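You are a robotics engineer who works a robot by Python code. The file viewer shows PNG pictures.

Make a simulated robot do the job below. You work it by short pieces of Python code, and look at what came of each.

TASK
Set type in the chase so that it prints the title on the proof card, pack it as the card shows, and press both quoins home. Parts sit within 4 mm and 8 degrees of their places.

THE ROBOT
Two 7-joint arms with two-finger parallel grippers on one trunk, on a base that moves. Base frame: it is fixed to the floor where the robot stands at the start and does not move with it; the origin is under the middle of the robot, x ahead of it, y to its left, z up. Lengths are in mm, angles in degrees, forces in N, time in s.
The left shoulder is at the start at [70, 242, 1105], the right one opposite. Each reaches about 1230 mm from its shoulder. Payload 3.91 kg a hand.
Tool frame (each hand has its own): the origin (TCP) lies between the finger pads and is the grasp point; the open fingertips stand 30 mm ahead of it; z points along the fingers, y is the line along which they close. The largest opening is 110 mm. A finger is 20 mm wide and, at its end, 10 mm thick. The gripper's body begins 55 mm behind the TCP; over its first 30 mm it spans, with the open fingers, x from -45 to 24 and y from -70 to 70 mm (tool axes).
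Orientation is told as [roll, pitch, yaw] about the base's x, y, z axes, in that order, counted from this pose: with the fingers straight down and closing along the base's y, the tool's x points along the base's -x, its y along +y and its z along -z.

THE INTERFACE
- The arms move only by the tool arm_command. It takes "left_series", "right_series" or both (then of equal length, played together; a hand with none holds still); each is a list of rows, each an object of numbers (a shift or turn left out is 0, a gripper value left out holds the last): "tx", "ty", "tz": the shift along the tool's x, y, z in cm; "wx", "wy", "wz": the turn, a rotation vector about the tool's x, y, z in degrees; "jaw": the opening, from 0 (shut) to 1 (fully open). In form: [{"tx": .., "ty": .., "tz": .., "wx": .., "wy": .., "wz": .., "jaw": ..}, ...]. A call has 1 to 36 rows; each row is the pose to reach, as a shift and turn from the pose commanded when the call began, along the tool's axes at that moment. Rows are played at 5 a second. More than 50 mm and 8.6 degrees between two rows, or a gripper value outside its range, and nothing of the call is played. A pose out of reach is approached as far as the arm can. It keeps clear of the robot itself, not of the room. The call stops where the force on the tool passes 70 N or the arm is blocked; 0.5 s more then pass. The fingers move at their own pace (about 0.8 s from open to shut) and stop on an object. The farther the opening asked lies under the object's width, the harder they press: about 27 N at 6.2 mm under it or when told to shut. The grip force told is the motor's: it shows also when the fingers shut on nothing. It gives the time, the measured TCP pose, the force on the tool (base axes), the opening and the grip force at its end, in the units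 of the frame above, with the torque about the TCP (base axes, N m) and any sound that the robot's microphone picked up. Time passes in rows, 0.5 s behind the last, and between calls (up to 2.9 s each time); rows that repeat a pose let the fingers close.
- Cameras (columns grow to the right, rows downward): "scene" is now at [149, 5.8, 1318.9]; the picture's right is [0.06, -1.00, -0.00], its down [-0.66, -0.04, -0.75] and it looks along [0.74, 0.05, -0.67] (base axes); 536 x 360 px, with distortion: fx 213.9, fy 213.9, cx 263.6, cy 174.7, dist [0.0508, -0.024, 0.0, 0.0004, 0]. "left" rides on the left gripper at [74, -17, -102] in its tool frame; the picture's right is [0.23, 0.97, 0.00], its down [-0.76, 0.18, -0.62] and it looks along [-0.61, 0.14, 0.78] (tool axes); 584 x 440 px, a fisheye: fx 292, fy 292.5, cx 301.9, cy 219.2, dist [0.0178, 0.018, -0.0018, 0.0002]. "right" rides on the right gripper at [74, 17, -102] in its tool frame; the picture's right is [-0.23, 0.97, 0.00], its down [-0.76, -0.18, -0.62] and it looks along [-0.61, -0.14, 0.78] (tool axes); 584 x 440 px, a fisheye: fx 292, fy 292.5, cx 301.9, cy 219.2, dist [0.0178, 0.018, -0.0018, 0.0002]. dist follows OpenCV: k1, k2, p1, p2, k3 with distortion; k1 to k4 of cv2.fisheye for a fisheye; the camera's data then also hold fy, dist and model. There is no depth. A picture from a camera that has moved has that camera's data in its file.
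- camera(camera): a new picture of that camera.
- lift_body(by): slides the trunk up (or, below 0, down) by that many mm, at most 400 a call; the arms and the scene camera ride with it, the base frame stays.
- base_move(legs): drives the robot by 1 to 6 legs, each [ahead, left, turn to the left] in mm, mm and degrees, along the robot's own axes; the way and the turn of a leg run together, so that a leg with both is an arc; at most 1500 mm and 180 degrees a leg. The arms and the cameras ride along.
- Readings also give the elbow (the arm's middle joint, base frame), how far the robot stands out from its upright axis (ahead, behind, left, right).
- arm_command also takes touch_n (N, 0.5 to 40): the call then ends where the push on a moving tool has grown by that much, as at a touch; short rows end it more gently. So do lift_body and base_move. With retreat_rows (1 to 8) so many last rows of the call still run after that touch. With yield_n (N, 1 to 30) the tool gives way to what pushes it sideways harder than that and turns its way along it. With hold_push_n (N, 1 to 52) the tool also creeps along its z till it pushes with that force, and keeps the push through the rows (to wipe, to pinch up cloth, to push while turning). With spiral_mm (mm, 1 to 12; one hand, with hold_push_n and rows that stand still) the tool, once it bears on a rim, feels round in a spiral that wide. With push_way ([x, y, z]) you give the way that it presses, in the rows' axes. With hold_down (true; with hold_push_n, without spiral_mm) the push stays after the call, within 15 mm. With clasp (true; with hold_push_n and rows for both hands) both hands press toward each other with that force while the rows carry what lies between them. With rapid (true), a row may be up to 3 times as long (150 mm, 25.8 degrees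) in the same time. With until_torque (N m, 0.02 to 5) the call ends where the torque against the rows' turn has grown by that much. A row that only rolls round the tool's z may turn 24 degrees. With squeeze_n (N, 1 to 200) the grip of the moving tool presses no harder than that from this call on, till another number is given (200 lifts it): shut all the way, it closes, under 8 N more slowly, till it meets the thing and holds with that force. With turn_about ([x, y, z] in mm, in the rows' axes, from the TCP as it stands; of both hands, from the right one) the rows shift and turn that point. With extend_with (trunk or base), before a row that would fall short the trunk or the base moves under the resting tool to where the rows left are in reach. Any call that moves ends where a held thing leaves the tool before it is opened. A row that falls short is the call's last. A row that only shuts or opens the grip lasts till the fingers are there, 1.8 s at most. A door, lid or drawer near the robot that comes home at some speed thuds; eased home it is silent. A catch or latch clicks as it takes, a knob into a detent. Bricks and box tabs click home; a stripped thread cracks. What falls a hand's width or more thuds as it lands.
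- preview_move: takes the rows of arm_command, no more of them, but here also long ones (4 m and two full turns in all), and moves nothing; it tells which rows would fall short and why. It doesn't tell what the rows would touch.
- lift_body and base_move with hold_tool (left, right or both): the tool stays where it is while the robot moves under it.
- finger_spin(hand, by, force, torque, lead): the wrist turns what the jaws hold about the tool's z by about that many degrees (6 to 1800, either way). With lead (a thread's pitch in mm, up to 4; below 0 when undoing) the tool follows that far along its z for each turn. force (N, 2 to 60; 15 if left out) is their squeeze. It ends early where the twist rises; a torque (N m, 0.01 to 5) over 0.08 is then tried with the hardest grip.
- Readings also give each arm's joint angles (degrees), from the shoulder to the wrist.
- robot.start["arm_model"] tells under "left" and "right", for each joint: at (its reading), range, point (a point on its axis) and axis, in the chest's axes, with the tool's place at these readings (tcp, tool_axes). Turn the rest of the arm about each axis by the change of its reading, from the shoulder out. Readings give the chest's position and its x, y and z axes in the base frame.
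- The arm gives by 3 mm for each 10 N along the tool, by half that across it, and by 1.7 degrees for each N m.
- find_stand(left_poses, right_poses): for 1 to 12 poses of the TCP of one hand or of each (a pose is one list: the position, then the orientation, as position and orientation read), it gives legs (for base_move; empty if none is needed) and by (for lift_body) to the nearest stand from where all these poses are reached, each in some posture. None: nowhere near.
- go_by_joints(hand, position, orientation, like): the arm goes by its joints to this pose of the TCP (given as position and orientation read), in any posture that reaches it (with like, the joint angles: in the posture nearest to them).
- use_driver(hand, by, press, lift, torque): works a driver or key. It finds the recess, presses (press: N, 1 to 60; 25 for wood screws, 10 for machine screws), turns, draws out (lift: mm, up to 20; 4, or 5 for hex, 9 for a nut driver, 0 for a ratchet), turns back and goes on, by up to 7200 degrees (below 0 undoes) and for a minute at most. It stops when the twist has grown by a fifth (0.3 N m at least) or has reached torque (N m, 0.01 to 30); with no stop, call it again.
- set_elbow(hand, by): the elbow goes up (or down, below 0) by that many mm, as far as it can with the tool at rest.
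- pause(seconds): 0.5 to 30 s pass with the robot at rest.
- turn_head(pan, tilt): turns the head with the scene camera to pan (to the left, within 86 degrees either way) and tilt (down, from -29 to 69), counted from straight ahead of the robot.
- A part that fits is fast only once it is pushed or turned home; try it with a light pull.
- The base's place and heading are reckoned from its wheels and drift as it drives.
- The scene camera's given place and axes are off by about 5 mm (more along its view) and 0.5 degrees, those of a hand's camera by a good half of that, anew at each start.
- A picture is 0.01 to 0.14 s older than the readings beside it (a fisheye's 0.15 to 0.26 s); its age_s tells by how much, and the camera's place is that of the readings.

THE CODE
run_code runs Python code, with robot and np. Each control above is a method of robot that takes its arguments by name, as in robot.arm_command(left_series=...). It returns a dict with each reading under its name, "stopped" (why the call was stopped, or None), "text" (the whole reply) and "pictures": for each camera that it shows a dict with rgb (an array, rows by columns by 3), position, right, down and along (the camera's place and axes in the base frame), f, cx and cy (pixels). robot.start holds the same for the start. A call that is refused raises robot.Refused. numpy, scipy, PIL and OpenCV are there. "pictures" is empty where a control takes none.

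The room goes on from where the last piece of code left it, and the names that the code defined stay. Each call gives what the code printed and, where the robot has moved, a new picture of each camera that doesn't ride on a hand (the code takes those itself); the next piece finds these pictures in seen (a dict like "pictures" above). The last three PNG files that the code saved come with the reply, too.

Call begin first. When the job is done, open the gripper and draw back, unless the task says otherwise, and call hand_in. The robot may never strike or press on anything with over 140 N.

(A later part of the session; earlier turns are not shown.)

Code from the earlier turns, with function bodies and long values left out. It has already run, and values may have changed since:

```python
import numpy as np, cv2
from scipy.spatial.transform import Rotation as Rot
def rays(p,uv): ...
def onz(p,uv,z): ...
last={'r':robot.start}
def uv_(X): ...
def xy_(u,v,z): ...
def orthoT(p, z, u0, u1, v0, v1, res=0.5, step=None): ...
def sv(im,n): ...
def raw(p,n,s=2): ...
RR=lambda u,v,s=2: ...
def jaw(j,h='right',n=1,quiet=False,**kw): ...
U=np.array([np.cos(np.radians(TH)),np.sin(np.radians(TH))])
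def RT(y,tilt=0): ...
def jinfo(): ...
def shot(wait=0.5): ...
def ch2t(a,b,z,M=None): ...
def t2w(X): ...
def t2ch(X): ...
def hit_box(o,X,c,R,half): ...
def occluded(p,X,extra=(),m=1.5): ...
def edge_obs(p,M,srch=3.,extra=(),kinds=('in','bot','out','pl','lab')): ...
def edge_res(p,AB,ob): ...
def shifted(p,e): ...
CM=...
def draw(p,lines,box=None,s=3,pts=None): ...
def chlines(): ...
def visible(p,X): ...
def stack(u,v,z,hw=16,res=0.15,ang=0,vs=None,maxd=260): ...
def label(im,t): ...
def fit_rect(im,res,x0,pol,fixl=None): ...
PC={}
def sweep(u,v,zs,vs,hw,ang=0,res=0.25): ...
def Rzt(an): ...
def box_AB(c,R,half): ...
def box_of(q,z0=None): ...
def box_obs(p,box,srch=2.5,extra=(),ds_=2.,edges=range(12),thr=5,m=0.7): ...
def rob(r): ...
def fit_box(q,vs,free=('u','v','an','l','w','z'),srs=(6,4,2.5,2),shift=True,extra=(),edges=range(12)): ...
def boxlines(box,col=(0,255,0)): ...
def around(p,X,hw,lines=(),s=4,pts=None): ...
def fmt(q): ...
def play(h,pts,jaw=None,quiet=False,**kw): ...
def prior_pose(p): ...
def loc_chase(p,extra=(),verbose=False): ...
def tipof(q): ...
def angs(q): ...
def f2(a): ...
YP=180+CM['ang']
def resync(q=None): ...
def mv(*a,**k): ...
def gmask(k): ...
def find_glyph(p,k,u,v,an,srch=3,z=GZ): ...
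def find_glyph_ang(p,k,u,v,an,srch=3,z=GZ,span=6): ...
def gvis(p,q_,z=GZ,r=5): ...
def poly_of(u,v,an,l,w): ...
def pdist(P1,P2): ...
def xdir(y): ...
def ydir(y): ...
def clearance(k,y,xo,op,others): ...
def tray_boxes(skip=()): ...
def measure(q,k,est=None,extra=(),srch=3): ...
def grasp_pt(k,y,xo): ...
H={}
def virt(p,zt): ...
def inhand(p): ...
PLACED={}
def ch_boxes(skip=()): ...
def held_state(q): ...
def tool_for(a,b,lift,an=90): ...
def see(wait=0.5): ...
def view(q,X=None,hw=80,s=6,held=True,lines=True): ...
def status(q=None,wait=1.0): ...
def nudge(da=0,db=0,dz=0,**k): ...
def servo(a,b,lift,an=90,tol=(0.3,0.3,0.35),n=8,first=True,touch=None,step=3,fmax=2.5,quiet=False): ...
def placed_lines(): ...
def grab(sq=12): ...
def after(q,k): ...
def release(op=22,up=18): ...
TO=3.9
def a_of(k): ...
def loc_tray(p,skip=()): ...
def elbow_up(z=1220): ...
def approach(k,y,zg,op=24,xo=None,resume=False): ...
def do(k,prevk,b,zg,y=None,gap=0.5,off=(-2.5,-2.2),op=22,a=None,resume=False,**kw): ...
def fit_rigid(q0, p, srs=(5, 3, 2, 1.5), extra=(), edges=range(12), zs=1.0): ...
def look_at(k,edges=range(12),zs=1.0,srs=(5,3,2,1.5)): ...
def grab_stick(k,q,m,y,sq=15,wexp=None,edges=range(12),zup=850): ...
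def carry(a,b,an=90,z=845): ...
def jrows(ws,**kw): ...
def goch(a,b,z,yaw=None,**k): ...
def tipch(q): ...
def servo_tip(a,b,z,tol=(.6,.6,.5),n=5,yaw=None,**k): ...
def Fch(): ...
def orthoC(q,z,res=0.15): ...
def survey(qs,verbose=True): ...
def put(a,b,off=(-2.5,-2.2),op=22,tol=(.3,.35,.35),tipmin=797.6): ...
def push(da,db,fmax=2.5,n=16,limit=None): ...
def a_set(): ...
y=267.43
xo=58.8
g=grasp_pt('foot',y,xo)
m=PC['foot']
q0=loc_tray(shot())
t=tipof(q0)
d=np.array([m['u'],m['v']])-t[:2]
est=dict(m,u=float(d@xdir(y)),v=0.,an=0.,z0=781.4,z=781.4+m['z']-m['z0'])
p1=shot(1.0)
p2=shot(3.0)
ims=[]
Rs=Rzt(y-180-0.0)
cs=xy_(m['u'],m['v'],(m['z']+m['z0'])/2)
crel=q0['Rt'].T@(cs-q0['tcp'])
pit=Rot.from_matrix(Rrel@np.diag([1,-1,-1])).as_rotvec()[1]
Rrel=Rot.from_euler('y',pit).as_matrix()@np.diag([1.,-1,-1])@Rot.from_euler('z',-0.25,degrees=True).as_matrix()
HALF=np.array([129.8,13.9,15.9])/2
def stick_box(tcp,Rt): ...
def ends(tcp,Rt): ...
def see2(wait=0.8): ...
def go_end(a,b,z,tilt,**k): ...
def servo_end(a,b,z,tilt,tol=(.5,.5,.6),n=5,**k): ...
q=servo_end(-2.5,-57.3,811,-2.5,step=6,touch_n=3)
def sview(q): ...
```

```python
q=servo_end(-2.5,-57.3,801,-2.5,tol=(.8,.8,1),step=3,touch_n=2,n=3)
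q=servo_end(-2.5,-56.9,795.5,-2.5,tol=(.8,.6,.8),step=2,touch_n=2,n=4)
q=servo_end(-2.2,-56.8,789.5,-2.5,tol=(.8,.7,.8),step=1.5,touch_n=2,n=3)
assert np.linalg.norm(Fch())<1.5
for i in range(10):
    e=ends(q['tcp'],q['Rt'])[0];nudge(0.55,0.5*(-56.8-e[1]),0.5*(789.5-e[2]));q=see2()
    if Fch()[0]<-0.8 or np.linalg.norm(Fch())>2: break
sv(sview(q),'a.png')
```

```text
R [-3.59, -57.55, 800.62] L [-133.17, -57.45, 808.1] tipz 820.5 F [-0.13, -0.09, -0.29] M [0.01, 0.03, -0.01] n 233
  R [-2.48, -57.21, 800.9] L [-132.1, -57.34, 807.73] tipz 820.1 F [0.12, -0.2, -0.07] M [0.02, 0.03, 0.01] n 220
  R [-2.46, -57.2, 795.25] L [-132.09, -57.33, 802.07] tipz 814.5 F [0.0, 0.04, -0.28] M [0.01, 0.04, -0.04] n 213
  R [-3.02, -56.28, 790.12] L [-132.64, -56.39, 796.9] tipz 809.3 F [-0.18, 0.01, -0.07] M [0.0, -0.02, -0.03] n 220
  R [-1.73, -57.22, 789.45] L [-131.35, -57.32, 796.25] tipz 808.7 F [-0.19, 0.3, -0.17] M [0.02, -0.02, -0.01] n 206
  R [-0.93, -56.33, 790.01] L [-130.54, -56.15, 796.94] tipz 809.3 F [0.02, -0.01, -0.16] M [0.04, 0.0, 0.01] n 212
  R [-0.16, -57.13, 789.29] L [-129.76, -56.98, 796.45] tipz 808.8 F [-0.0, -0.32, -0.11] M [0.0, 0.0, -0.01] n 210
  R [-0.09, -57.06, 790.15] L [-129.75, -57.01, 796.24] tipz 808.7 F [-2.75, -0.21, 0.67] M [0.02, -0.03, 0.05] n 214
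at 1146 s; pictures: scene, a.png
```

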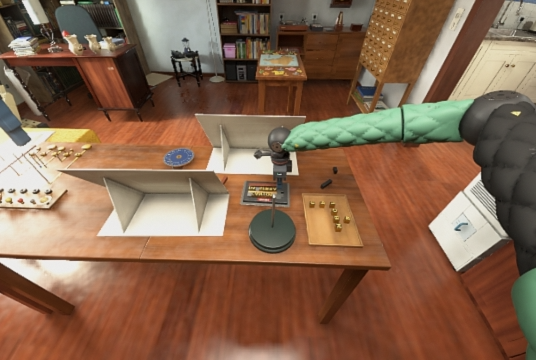

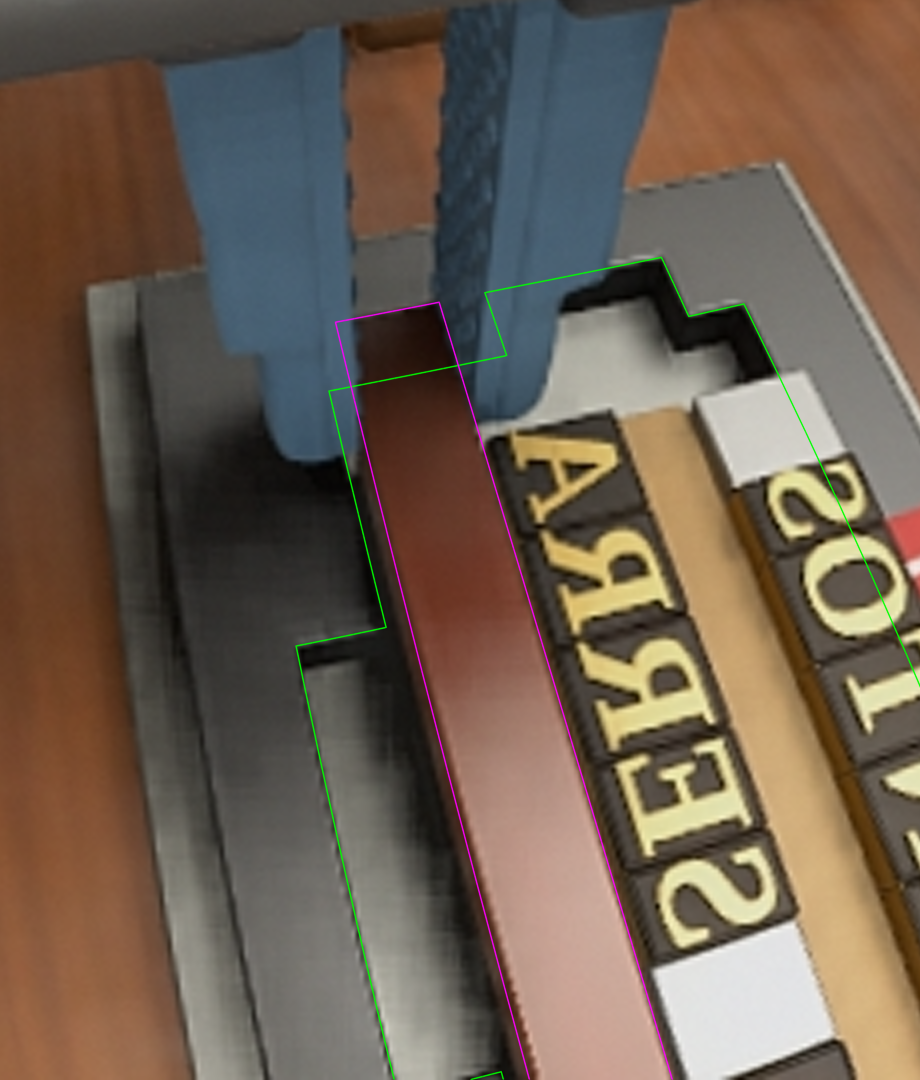

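```python
for tl_,z in ((-1.7,789.3),(-1.0,789),(-0.2,788.7),(0.5,788),(0.5,786.7),(0.5,785.5)):
    go_end(-0.45,-56.8,z,tl_,step=1,astep=0.4);q=see2()
    if Fch()[2]>2.5: break
sv(sview(q),'a.png')
```

```text
R [-0.21, -56.35, 788.89] L [-129.9, -56.43, 794.35] tipz 806.8 F [-0.09, 0.17, -0.08] M [0.01, 0.03, 0.01] n 212
  R [-0.47, -57.28, 789.25] L [-130.22, -57.02, 792.63] tipz 805.2 F [0.11, -0.11, -0.01] M [-0.01, 0.03, 0.02] n 220
  R [-0.72, -56.81, 788.32] L [-130.51, -56.69, 789.69] tipz 802.4 F [0.01, -0.11, -0.5] M [0.01, -0.02, -0.01] n 218
  R [-0.06, -56.83, 787.44] L [-129.86, -56.55, 787.86] tipz 800.6 F [-0.45, -0.09, -0.03] M [0.01, 0.02, -0.02] n 221
  R [-0.12, -56.61, 787.33] L [-129.92, -56.49, 786.89] tipz 799.7 F [0.06, -0.12, -0.52] M [-0.02, 0.03, -0.02] n 220
r t1155 tip [334.1 299.8 797.8] yaw138.0 err [-0.5 -0.6 -0.5] [-0.3 -0.2  0.4] F [-0.4, -0.9, 1.7] w 13.1 ff 27.3 STOP stopped in row 2 (right hand): the force on the tool passed its limit at 90 N (the reading
  R [-0.75, -56.08, 784.61] L [-130.55, -56.92, 784.15] tipz 796.9 F [-0.28, -0.19, 1.44] M [-0.01, 0.03, -0.01] n 220
at 1156 s; hardest force stop 90 N; pictures: scene, a.png
```

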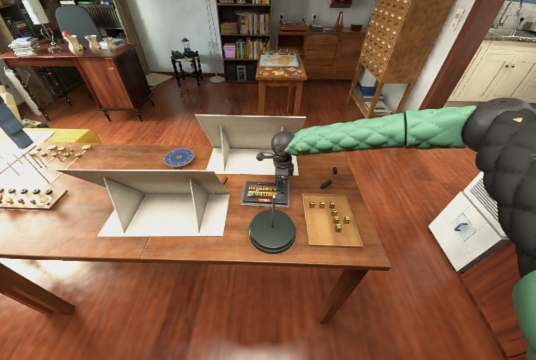

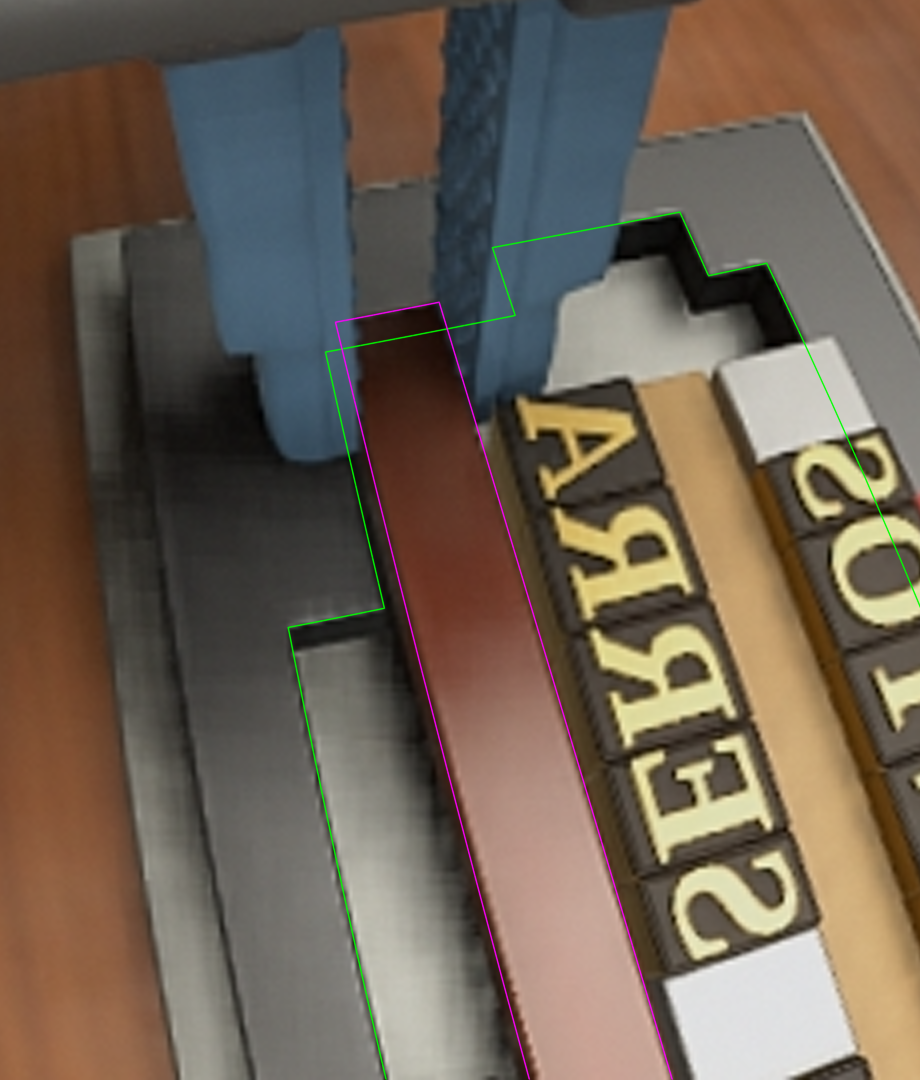

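```python
nudge(dz=1.0);q=see2()
jaw(18.5/110,n=2);q=see2()
c=ch2t(-65.2,-56.7,0);PLACED['foot']=dict(u=c[0],v=c[1],an=CM['ang'],l=129.8,w=13.9,z=798.1,z0=782.2)
mv(z=815,step=3,quiet=True)
goch(-70,-40,850,tilt=0,jaw=0.9);q=see();survey([q]);sv(orthoC(q,800),'c.png')
m=fit_rigid(PLACED['foot'],q,extra=ch_boxes(('foot',)),zs=0.3,edges=range(4));print(f2(t2ch([m['u'],m['v'],m['z']])),m['an']-CM['ang'],m['n'])
```

```text
R [-0.72, -55.97, 785.31] L [-130.52, -56.78, 784.66] tipz 797.4 F [0.4, -0.21, -0.18] M [0.01, 0.03, 0.02] n 221
right t 1157.9 pos [915.4, 8.0, 826.8] ori [0.0, 0.7, 138.0] F [0.4, 1.0, 0.8] w 18.7 ff 0.0 stop None
  R [-0.89, -56.94, 784.71] L [-130.69, -57.77, 784.25] tipz 797.0 F [0.11, -0.09, -0.59] M [-0.02, -0.01, 0.0] n 210
C [-21.53, -8.92] 1 [0.96]
A3 [-35.34, -8.86] 1 [0.96]
N [-50.44, -9.04] 1 [0.97]
T [-64.81, -8.88] 1 [0.98]
O [-79.31, -9.1] 1 [0.98]
S2 [-92.39, -8.93] 0 
D [-7.05, -38.97] 1 [0.98]
A1 [-21.54, -39.14] 1 [0.96]
S1 [-49.18, -38.97] 1 [0.97]
E [-61.28, -38.91] 1 [0.97]
R2 [-75.43, -38.95] 1 [0.97]
R1 [-90.29, -38.91] 1 [0.96]
A2 [-105.2, -39.06] 1 [0.94]
[-65.34, -57.45, 797.87] 0.2670515590540681 134
at 1162 s; pictures: scene, c.png
```

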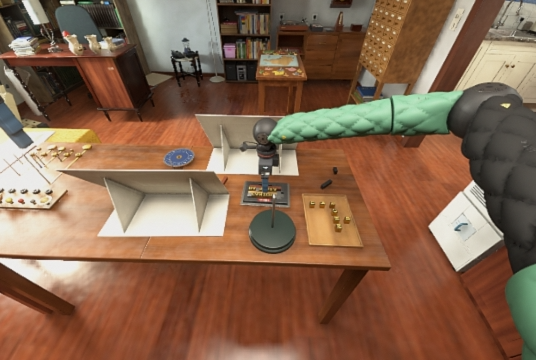

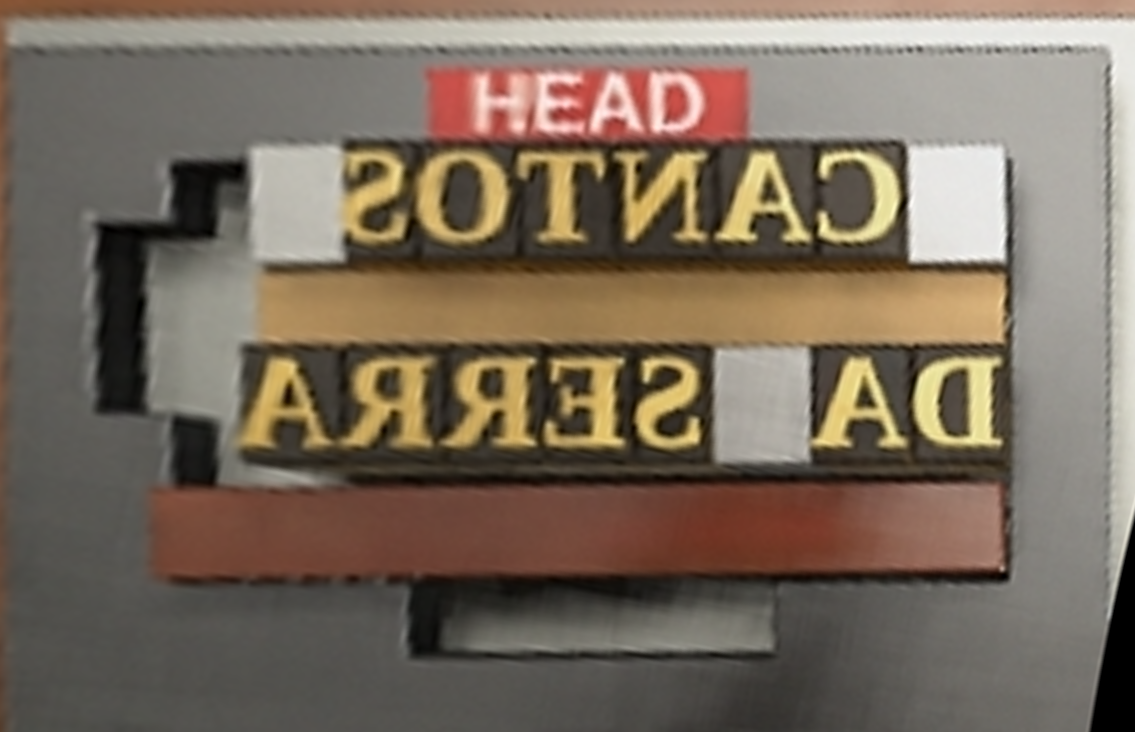

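```python
PLACED['foot'].update(u=m['u'],v=m['v'])
vs=[]
mv(z=880,quiet=True)
for (u,v,z,y) in [(470,300,880,235),(500,300,880,200),(530,290,870,180)]:
    mv(u,v,z,y,step=15,touch_n=4,quiet=True);q=prior_pose(shot());resync(q);vs.append(q)
raw(vs[0],'a.png');raw(vs[2],'b.png');jinfo()
sv(orthoT(vs[2],792,500,680,170,350,0.2,10),'c.png')
```

```text
joints [92.0, 12.7, -105.9, 88.6, -88.1, 74.2, -12.3] elbow [  63.1  439.7 1228.2] chest z 1219.4
at 1172 s; pictures: scene, a.png, b.png, c.png
```

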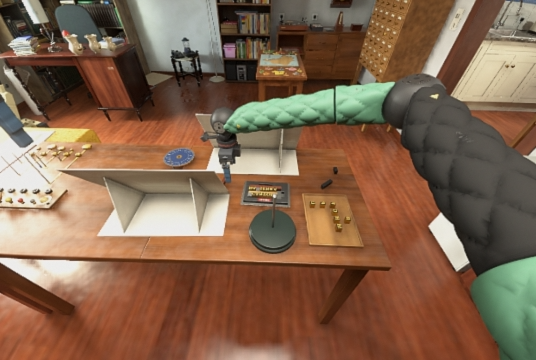

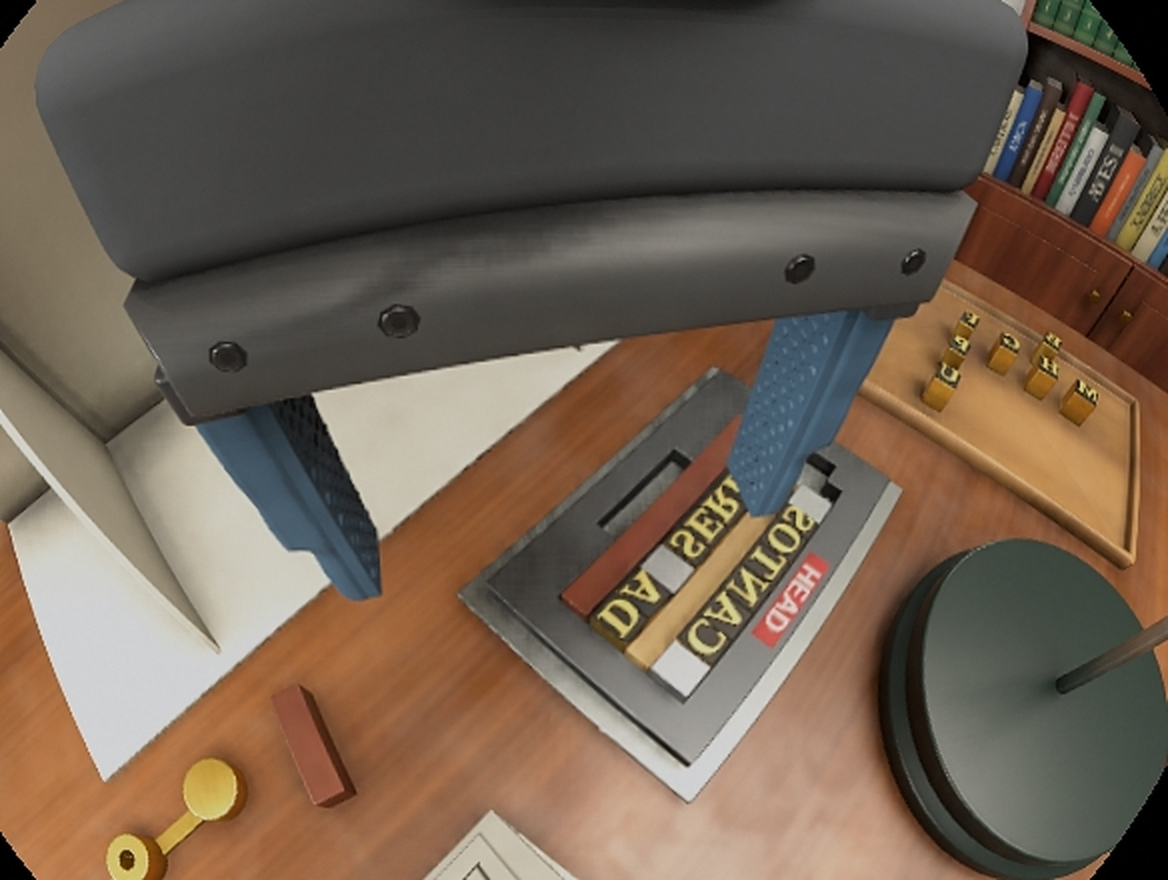

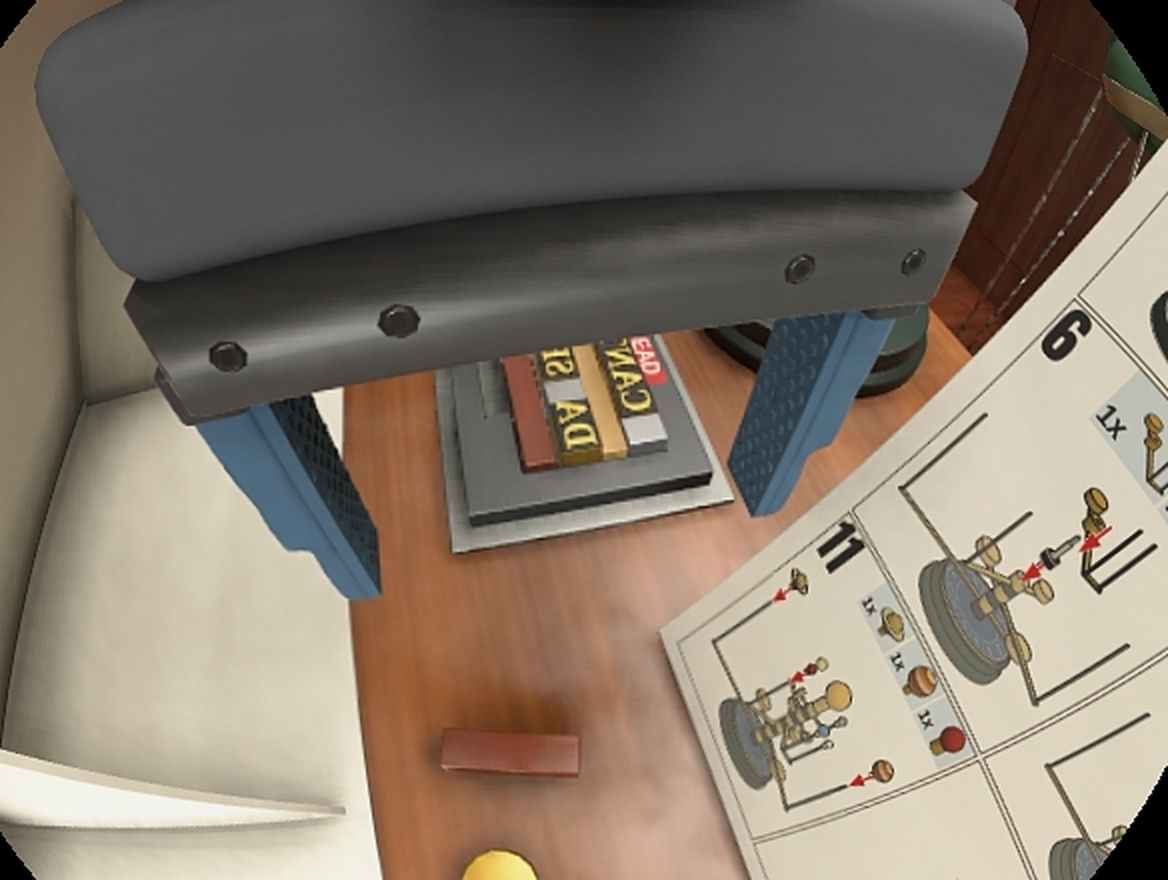

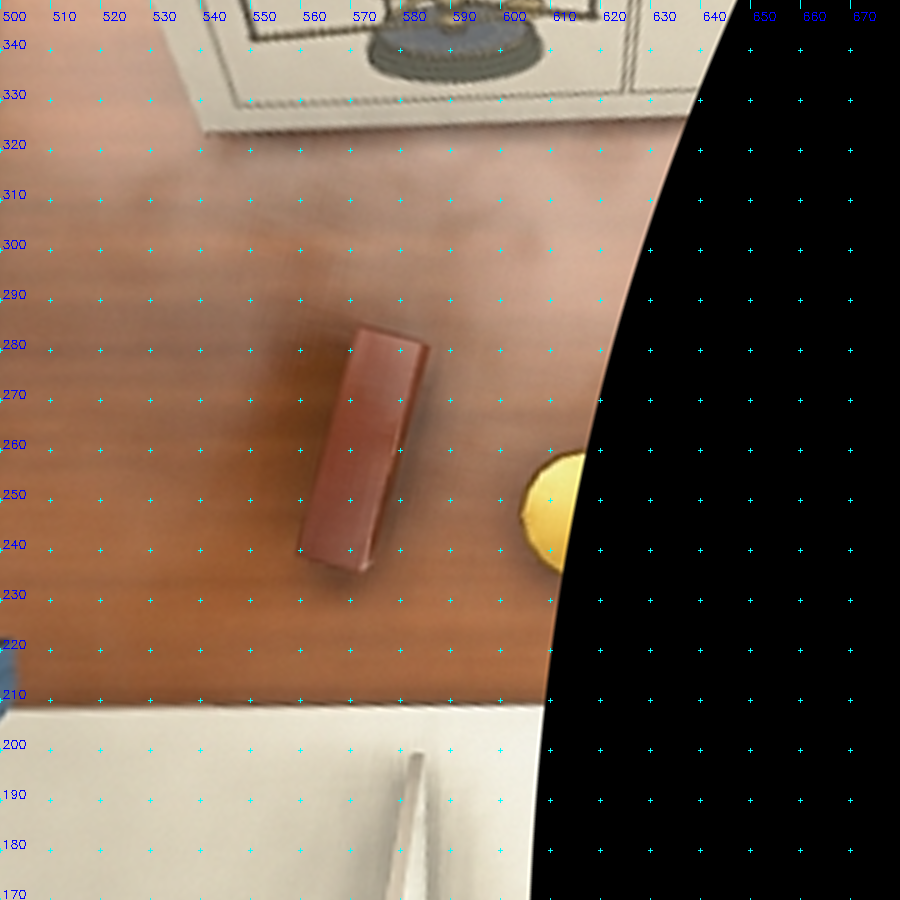

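```python
def onu(p,uv,u):
    d=rays(p,uv);o=np.array(p['position']);s=(u-uv_(o)[0])/(d[:,:2]@U);return uv_(o+d*s[:,None])
print(uv_(onz(vs[0],RR(217,652),781)),uv_(onz(vs[2],RR(345,811),781)))
print(onu(vs[0],[RR(217,652),RR(110,530),RR(0,400)],582))
print(onu(vs[2],[RR(345,811),RR(150,787),RR(0,752)],582))
PC['side']=dict(u=572,v=260.3,an=74.5,l=47,w=13.9,z=792.5,z0=776.8)
m,v2=fit_box(PC['side'],vs,free=('u','v','an','l','w','z','z0'),srs=(3,2,1.5));print(fmt(m))
sv(np.hstack([around(p,box_of(m)[0],50,boxlines(box_of(m)),4) for p in v2]),'a.png')
y=m['an']+90
for xx in (-45,24):
    for yy in(-70,70): print(np.array([m['u'],m['v']])+xx*xdir(y)+yy*ydir(y))
```

```text
[583.1 194.8 781. ] [582.5 195.6 781. ]
[[582.  197.8 785.4]
 [582.  159.1 844.3]
 [582.  144.9 911.7]]
[[582.  193.9 775.9]
 [582.  170.3 863.2]
 [582.  159.4 904.5]]
{'u': 572.15, 'v': 260.4, 'an': 74.86, 'l': 47.75, 'w': 13.52, 'z': 791.66, 'z0': 776.15, 'n': 199.0}
[547.  339.7]
[510.4 204.6]
[613.6 321.7]
[577.  186.6]
at 1172 s; pictures: a.png
```

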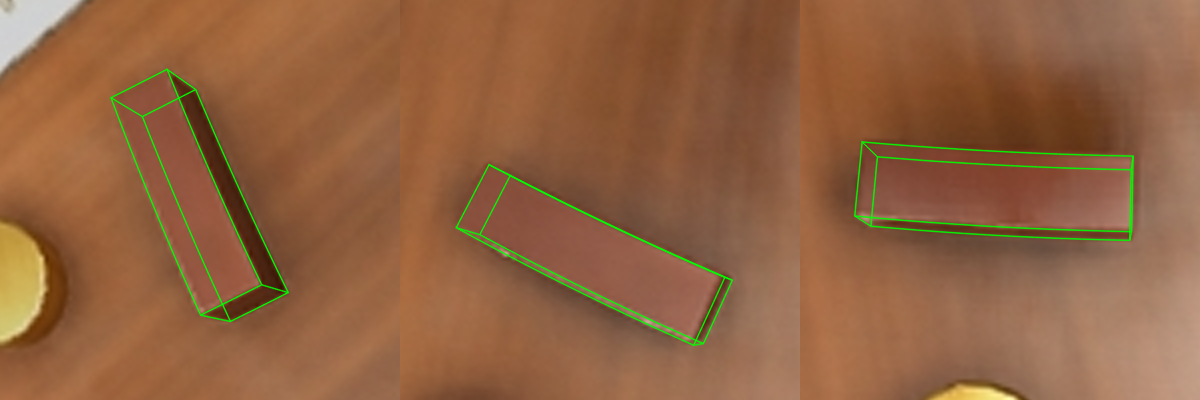

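```python
PC['side']=dict(m,l=47.8,w=13.8,z=791.8,z0=775.9)
def approach_stick(k,y,xo,overlap,op,zs_=(22,10,0,0,0,0),edges=range(12),tol=0.6):
    m=PC[k]
    for i,dz in enumerate(zs_+(None,)):
        if i==0: g=np.array([m['u'],m['v']])-xo*xdir(y);mv(*g,m['z']+TO+30,y,jaw=op/110,step=10,touch_n=4,quiet=True)
        q=prior_pose(shot());resync(q);m=fit_rigid(PC[k],q,edges=edges,zs=0.8,srs=(4,2.5,1.5))
        g=np.array([m['u'],m['v']])-xo*xdir(y);zg=m['z']+TO-overlap;e=tipof(q)-np.r_[g,zg]
        sh=[m[a]-PC[k][a] for a in('u','v','an','z')];print(' ',k,'err',f2(e),'shift',f2(sh),m['n'],'res %.2f'%m['res'])
        if np.hypot(*sh[:2])>3 or m['n']<12: raw(q,'a.png');raise RuntimeError('not where expected')
        if dz is None or (abs(e[2])<0.5 and np.hypot(*e[:2])<tol): break
        r=mv(*g,zg+dz,y,step=3,touch_n=3,quiet=True)
        if r['stopped']: raw(shot(),'a.png');raise RuntimeError('touch')
    return q,m
y=164.9
mv(569,261,860,y,jaw=58/110,step=10,touch_n=4,quiet=True)
q,m=approach_stick('side',y,3.2,4.8,58)
sv(around(q,box_of(m)[0],110,boxlines(box_of(m)),4),'a.png')
```

```text
side err [0.99, 0.17, 33.44] shift [0.36, -0.49, 0.45, 0.74] 70 res 0.23
  side err [-0.36, -0.9, 22.37] shift [0.51, -0.5, 0.27, 0.55] 92 res 0.18
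  side err [-1.12, 0.22, 10.57] shift [0.13, 0.03, 0.29, 0.95] 71 res 0.27
  side err [0.47, 0.19, -0.85] shift [0.33, -0.91, 0.73, 0.27] 73 res 0.30
  side err [1.06, -0.07, 0.89] shift [-0.28, -0.62, -0.36, 0.7] 83 res 0.53
  side err [0.41, 0.14, -0.64] shift [0.35, -0.46, 0.53, 0.67] 76 res 0.46
  side err [0.5, -0.03, 0.16] shift [-0.37, -0.59, 0.33, 0.47] 74 res 0.40
at 1186 s; pictures: scene, a.png
```

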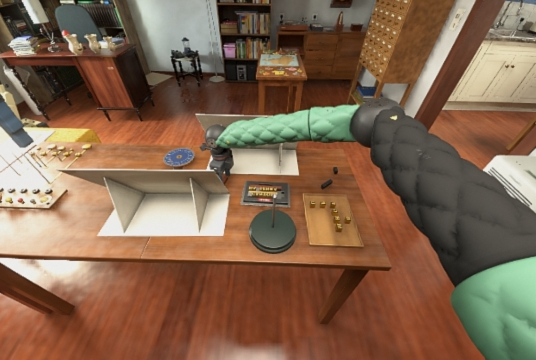

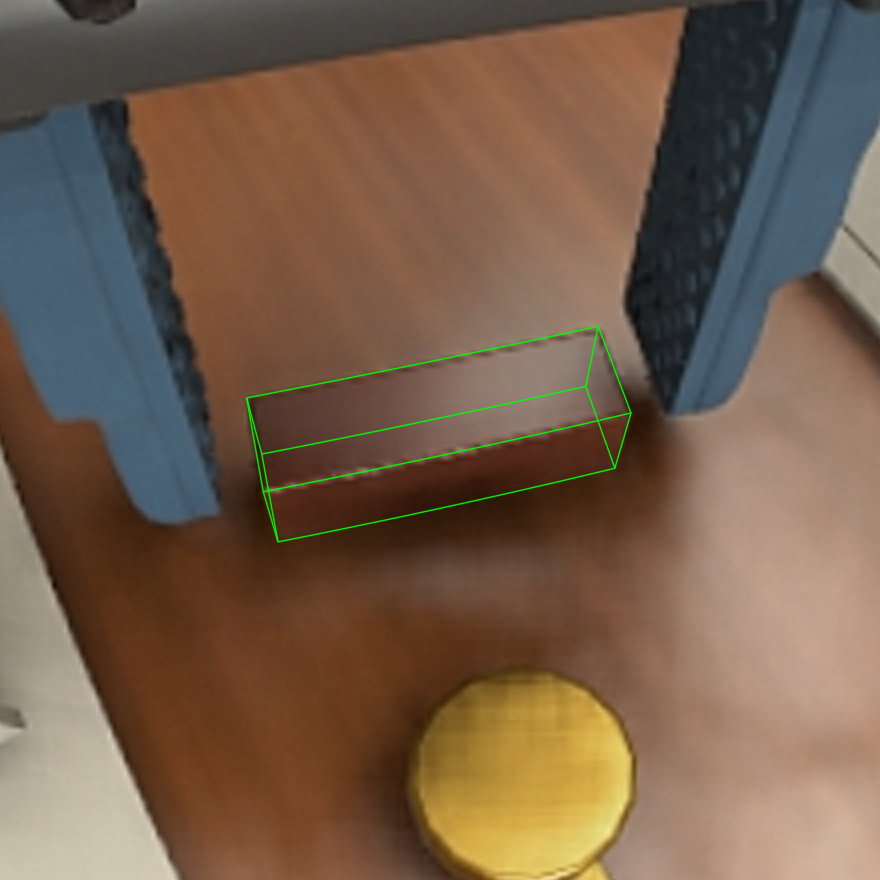

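```python
qv=grab_stick('side',q,m,y,sq=15,wexp=47.3,zup=845)
sv(around(qv,box_of(H['ih'])[0],100,boxlines(box_of(H['ih'])),4),'a.png');print(H['zt'])
```

```text
grip 47.3 13.1
  expected {'u': 2.71, 'v': 0.0, 'an': 90.0, 'l': 47.8, 'w': 13.8, 'z': 797.3, 'z0': 781.4, 'n': 74.0, 'res': 0.4}
  in hand {'u': 2.26, 'v': -0.12, 'an': 89.85, 'l': 47.8, 'w': 13.8, 'z': 797.19, 'z0': 781.29, 'n': 72.0, 'res': 0.2} w 47.3
796.5575354537581
at 1190 s; pictures: scene, a.png
```

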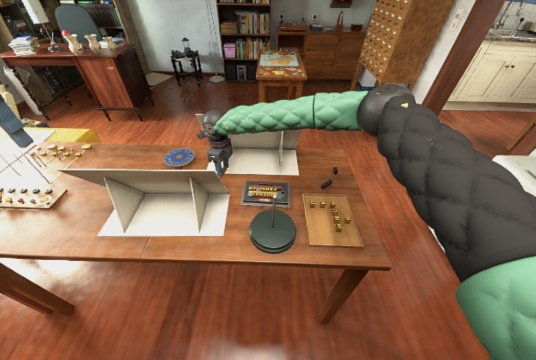

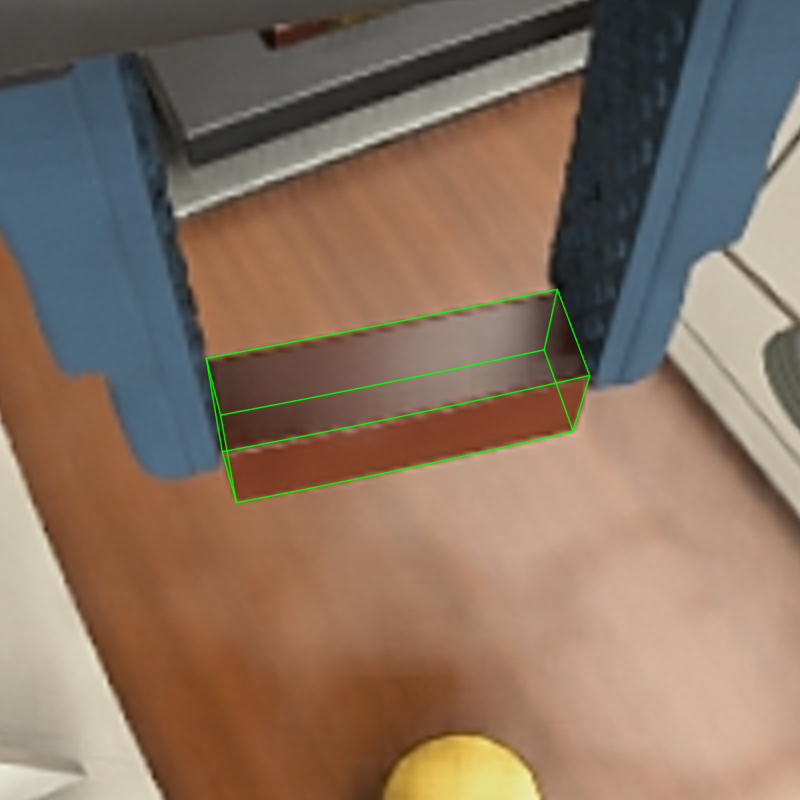

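```python
def servo(a,b,lift,an=90,tol=(0.3,0.3,0.35),n=8,first=True,touch=3,step=3,fmax=2.5,quiet=False):
    for i in range(n):
        r={'stopped':None}
        if first or i: r=mv(*tool_for(a,b,lift,an),step=step,quiet=True,touch_n=touch)
        q=see();h=held_state(q);c=t2ch([h['u'],h['v'],0]);e=np.array([c[0]-a,c[1]-b,h['lift']-lift]);ea=(h['an']-CM['ang']-an+90)%180-90
        F=Fch();good=(abs(e)<=tol).all() and abs(ea)<0.5;bad=r['stopped'] or np.linalg.norm(F)>fmax
        if not quiet or good or bad or i==n-1: print('  servo',i,'lift',lift,f2(e),'ang %.2f'%ea,'F',f2(F),'tipz %.1f'%tipof(q)[2],'n',q['n'],'w',q['w'])
        if bad: return q,False
        if good: return q,True
    return q,None
H['ih'].update(u=2.35,v=0.,an=90.)
mv(500,300,850,175,step=15,quiet=True);carry(-122,-25.2,90,850)
mv(z=830,step=8,quiet=True);see()
for lf,tol in ((26,(.8,.7,1)),(18.5,(.7,.45,.8)),(13.2,(.6,.5,.7)),(9,(.7,.6,.7))):
    q,ok=servo(-121.8,-25.2,lf,tol=tol,step=2,quiet=True)
    if ok is False: break
sv(view(q,hw=110,s=4),'a.png')
```

```text
servo 2 lift 26 [0.24, 0.49, -0.63] ang 0.14 F [0.18, -0.42, 0.07] tipz 821.9 n 224 w 47.3
  servo 3 lift 18.5 [-0.39, -0.43, -0.44] ang 0.12 F [0.31, -0.17, 0.07] tipz 814.6 n 224 w 47.3
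  servo 1 lift 13.2 [0.04, 0.34, 0.07] ang -0.44 F [-0.02, 0.24, -0.1] tipz 809.8 n 222 w 47.3
  servo 0 lift 9 [-0.38, 0.0, 0.31] ang 0.12 F [0.22, -0.14, -0.07] tipz 805.9 n 230 w 47.3
at 1209 s; pictures: scene, a.png
```

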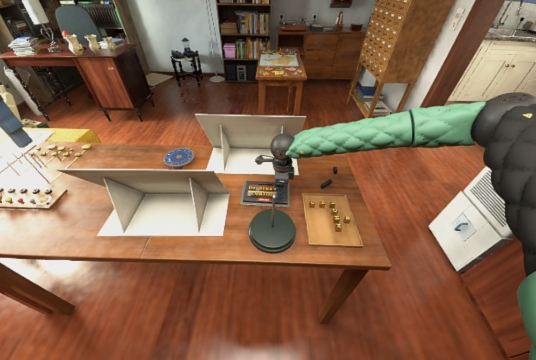

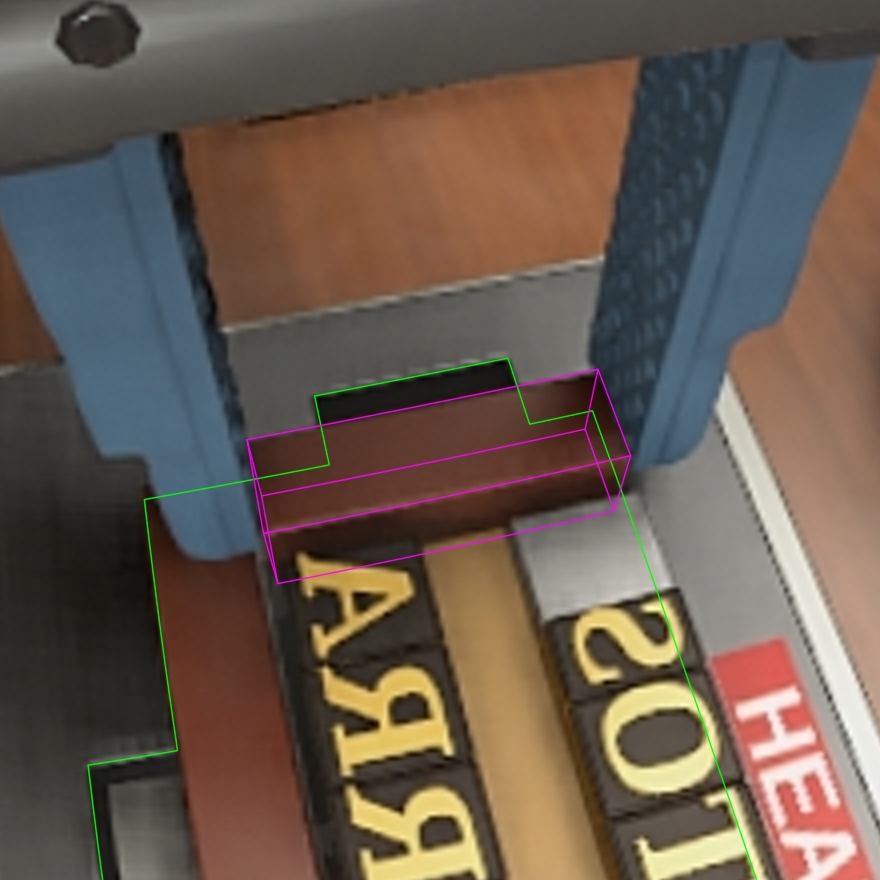

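```python
q,ok=servo(-121.2,-25.0,6.6,tol=(.5,.6,.55),step=1,quiet=True)
h=held_state(q);r=jaw(52/110,n=2);H['ih']=None
PLACED['side']=dict(h,z=798.1,z0=782.2)
q=see();sv(view(q,hw=110,s=4),'a.png')
mv(z=818,step=3,quiet=True)
goch(-100,-30,850,jaw=0.9);q=see();survey([q]);sv(orthoC(q,798),'c.png')
for k in('side','foot'):
    m=fit_rigid(PLACED[k],q,extra=ch_boxes((k,)),zs=0.3,edges=range(4),srs=(3,2,1.5));print(k,f2(t2ch([m['u'],m['v'],m['z']])),m['an']-CM['ang'],m['n'])
```

```text
servo 0 lift 6.6 [-0.28, 0.24, -0.3] ang 0.12 F [-0.09, -0.22, -0.02] tipz 802.9 n 231 w 47.3
right t 1211.3 pos [938.7, 32.8, 832.6] ori [-0.4, 0.1, 137.4] F [0.2, -0.5, 0.5] w 51.3 ff 0.0 stop None
C [-21.32, -8.87] 1 [0.95]
A3 [-35.16, -8.85] 1 [0.96]
N [-50.28, -8.99] 1 [0.96]
T [-64.65, -8.85] 1 [0.97]
O [-79.15, -9.11] 1 [0.98]
S2 [-92.03, -8.96] 1 [0.81]
D [-7.05, -38.97] 0 
A1 [-21.34, -39.13] 1 [0.94]
S1 [-49.01, -38.95] 1 [0.97]
E [-61.09, -38.91] 1 [0.97]
R2 [-75.21, -39.0] 1 [0.98]
R1 [-90.06, -38.99] 1 [0.97]
A2 [-105.12, -39.14] 1 [0.98]
side [-120.83, -24.56, 798.1] 90.11466726344185 28
foot [-65.06, -56.99, 798.1] 0.7057894395626949 60
at 1215 s; pictures: scene, a.png, c.png
```

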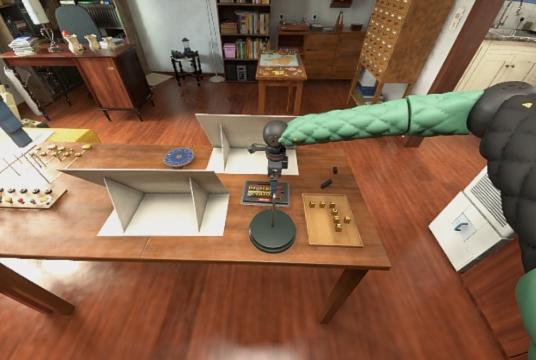

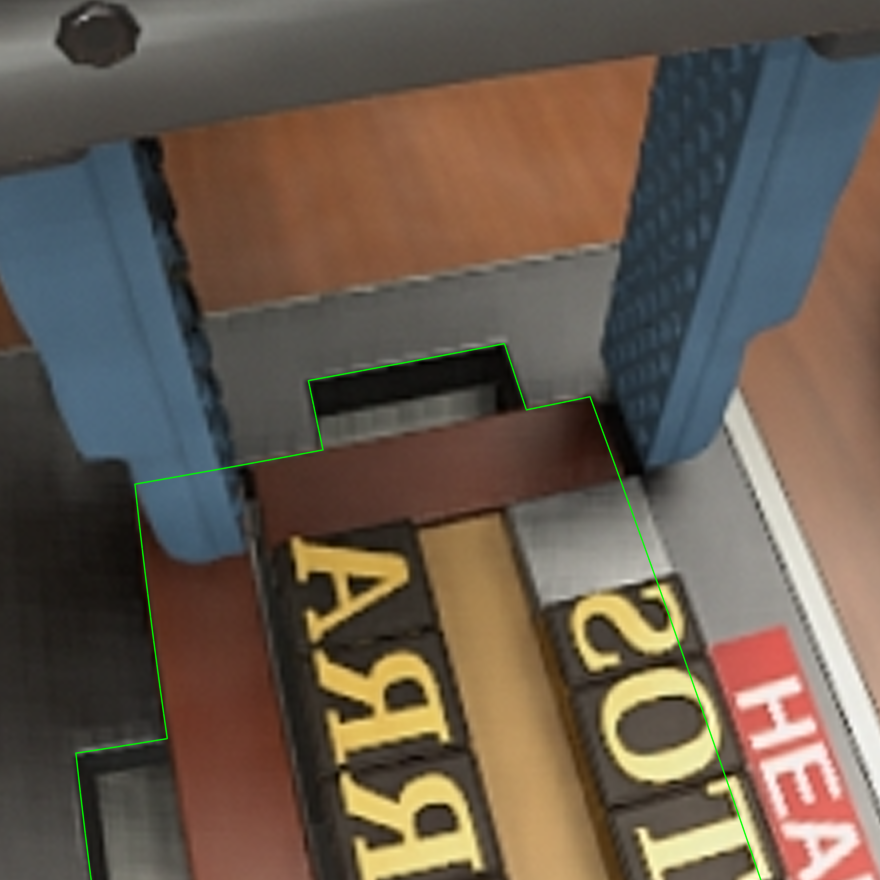

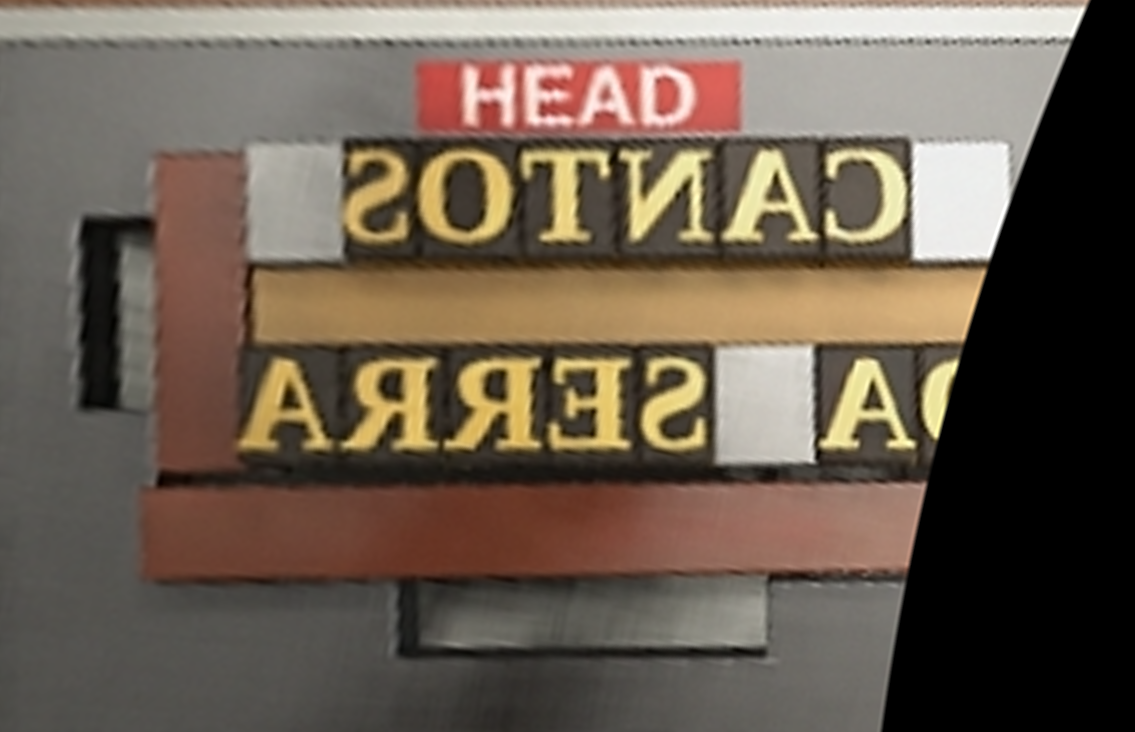

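```python
mv(z=870,quiet=True);mv(230,320,870,jaw=1.0,quiet=True);mv(82,170,870,262,quiet=True)
t=mv(82,165,805,262,-35,preview=True);print(t)
if 'short' not in t:
    mv(82,165,830,262,-35,step=15,astep=5,quiet=True);mv(82,165,805,step=6,touch_n=3,quiet=True);q=prior_pose(shot());jinfo();QL=q
    raw(q,'a.png')
    sv(around(q,xy_(81.7,175,788),45,[],10),'b.png')
    mv(82,170,860,262,0,step=15,astep=5,quiet=True)
```

```text
every row is in reach
joints [89.3, 49.9, -114.1, 101.1, -134.7, 54.8, -97.2] elbow [-251.2  593.6 1196.6] chest z 1218.8
at 1226 s; pictures: scene, a.png, b.png
```

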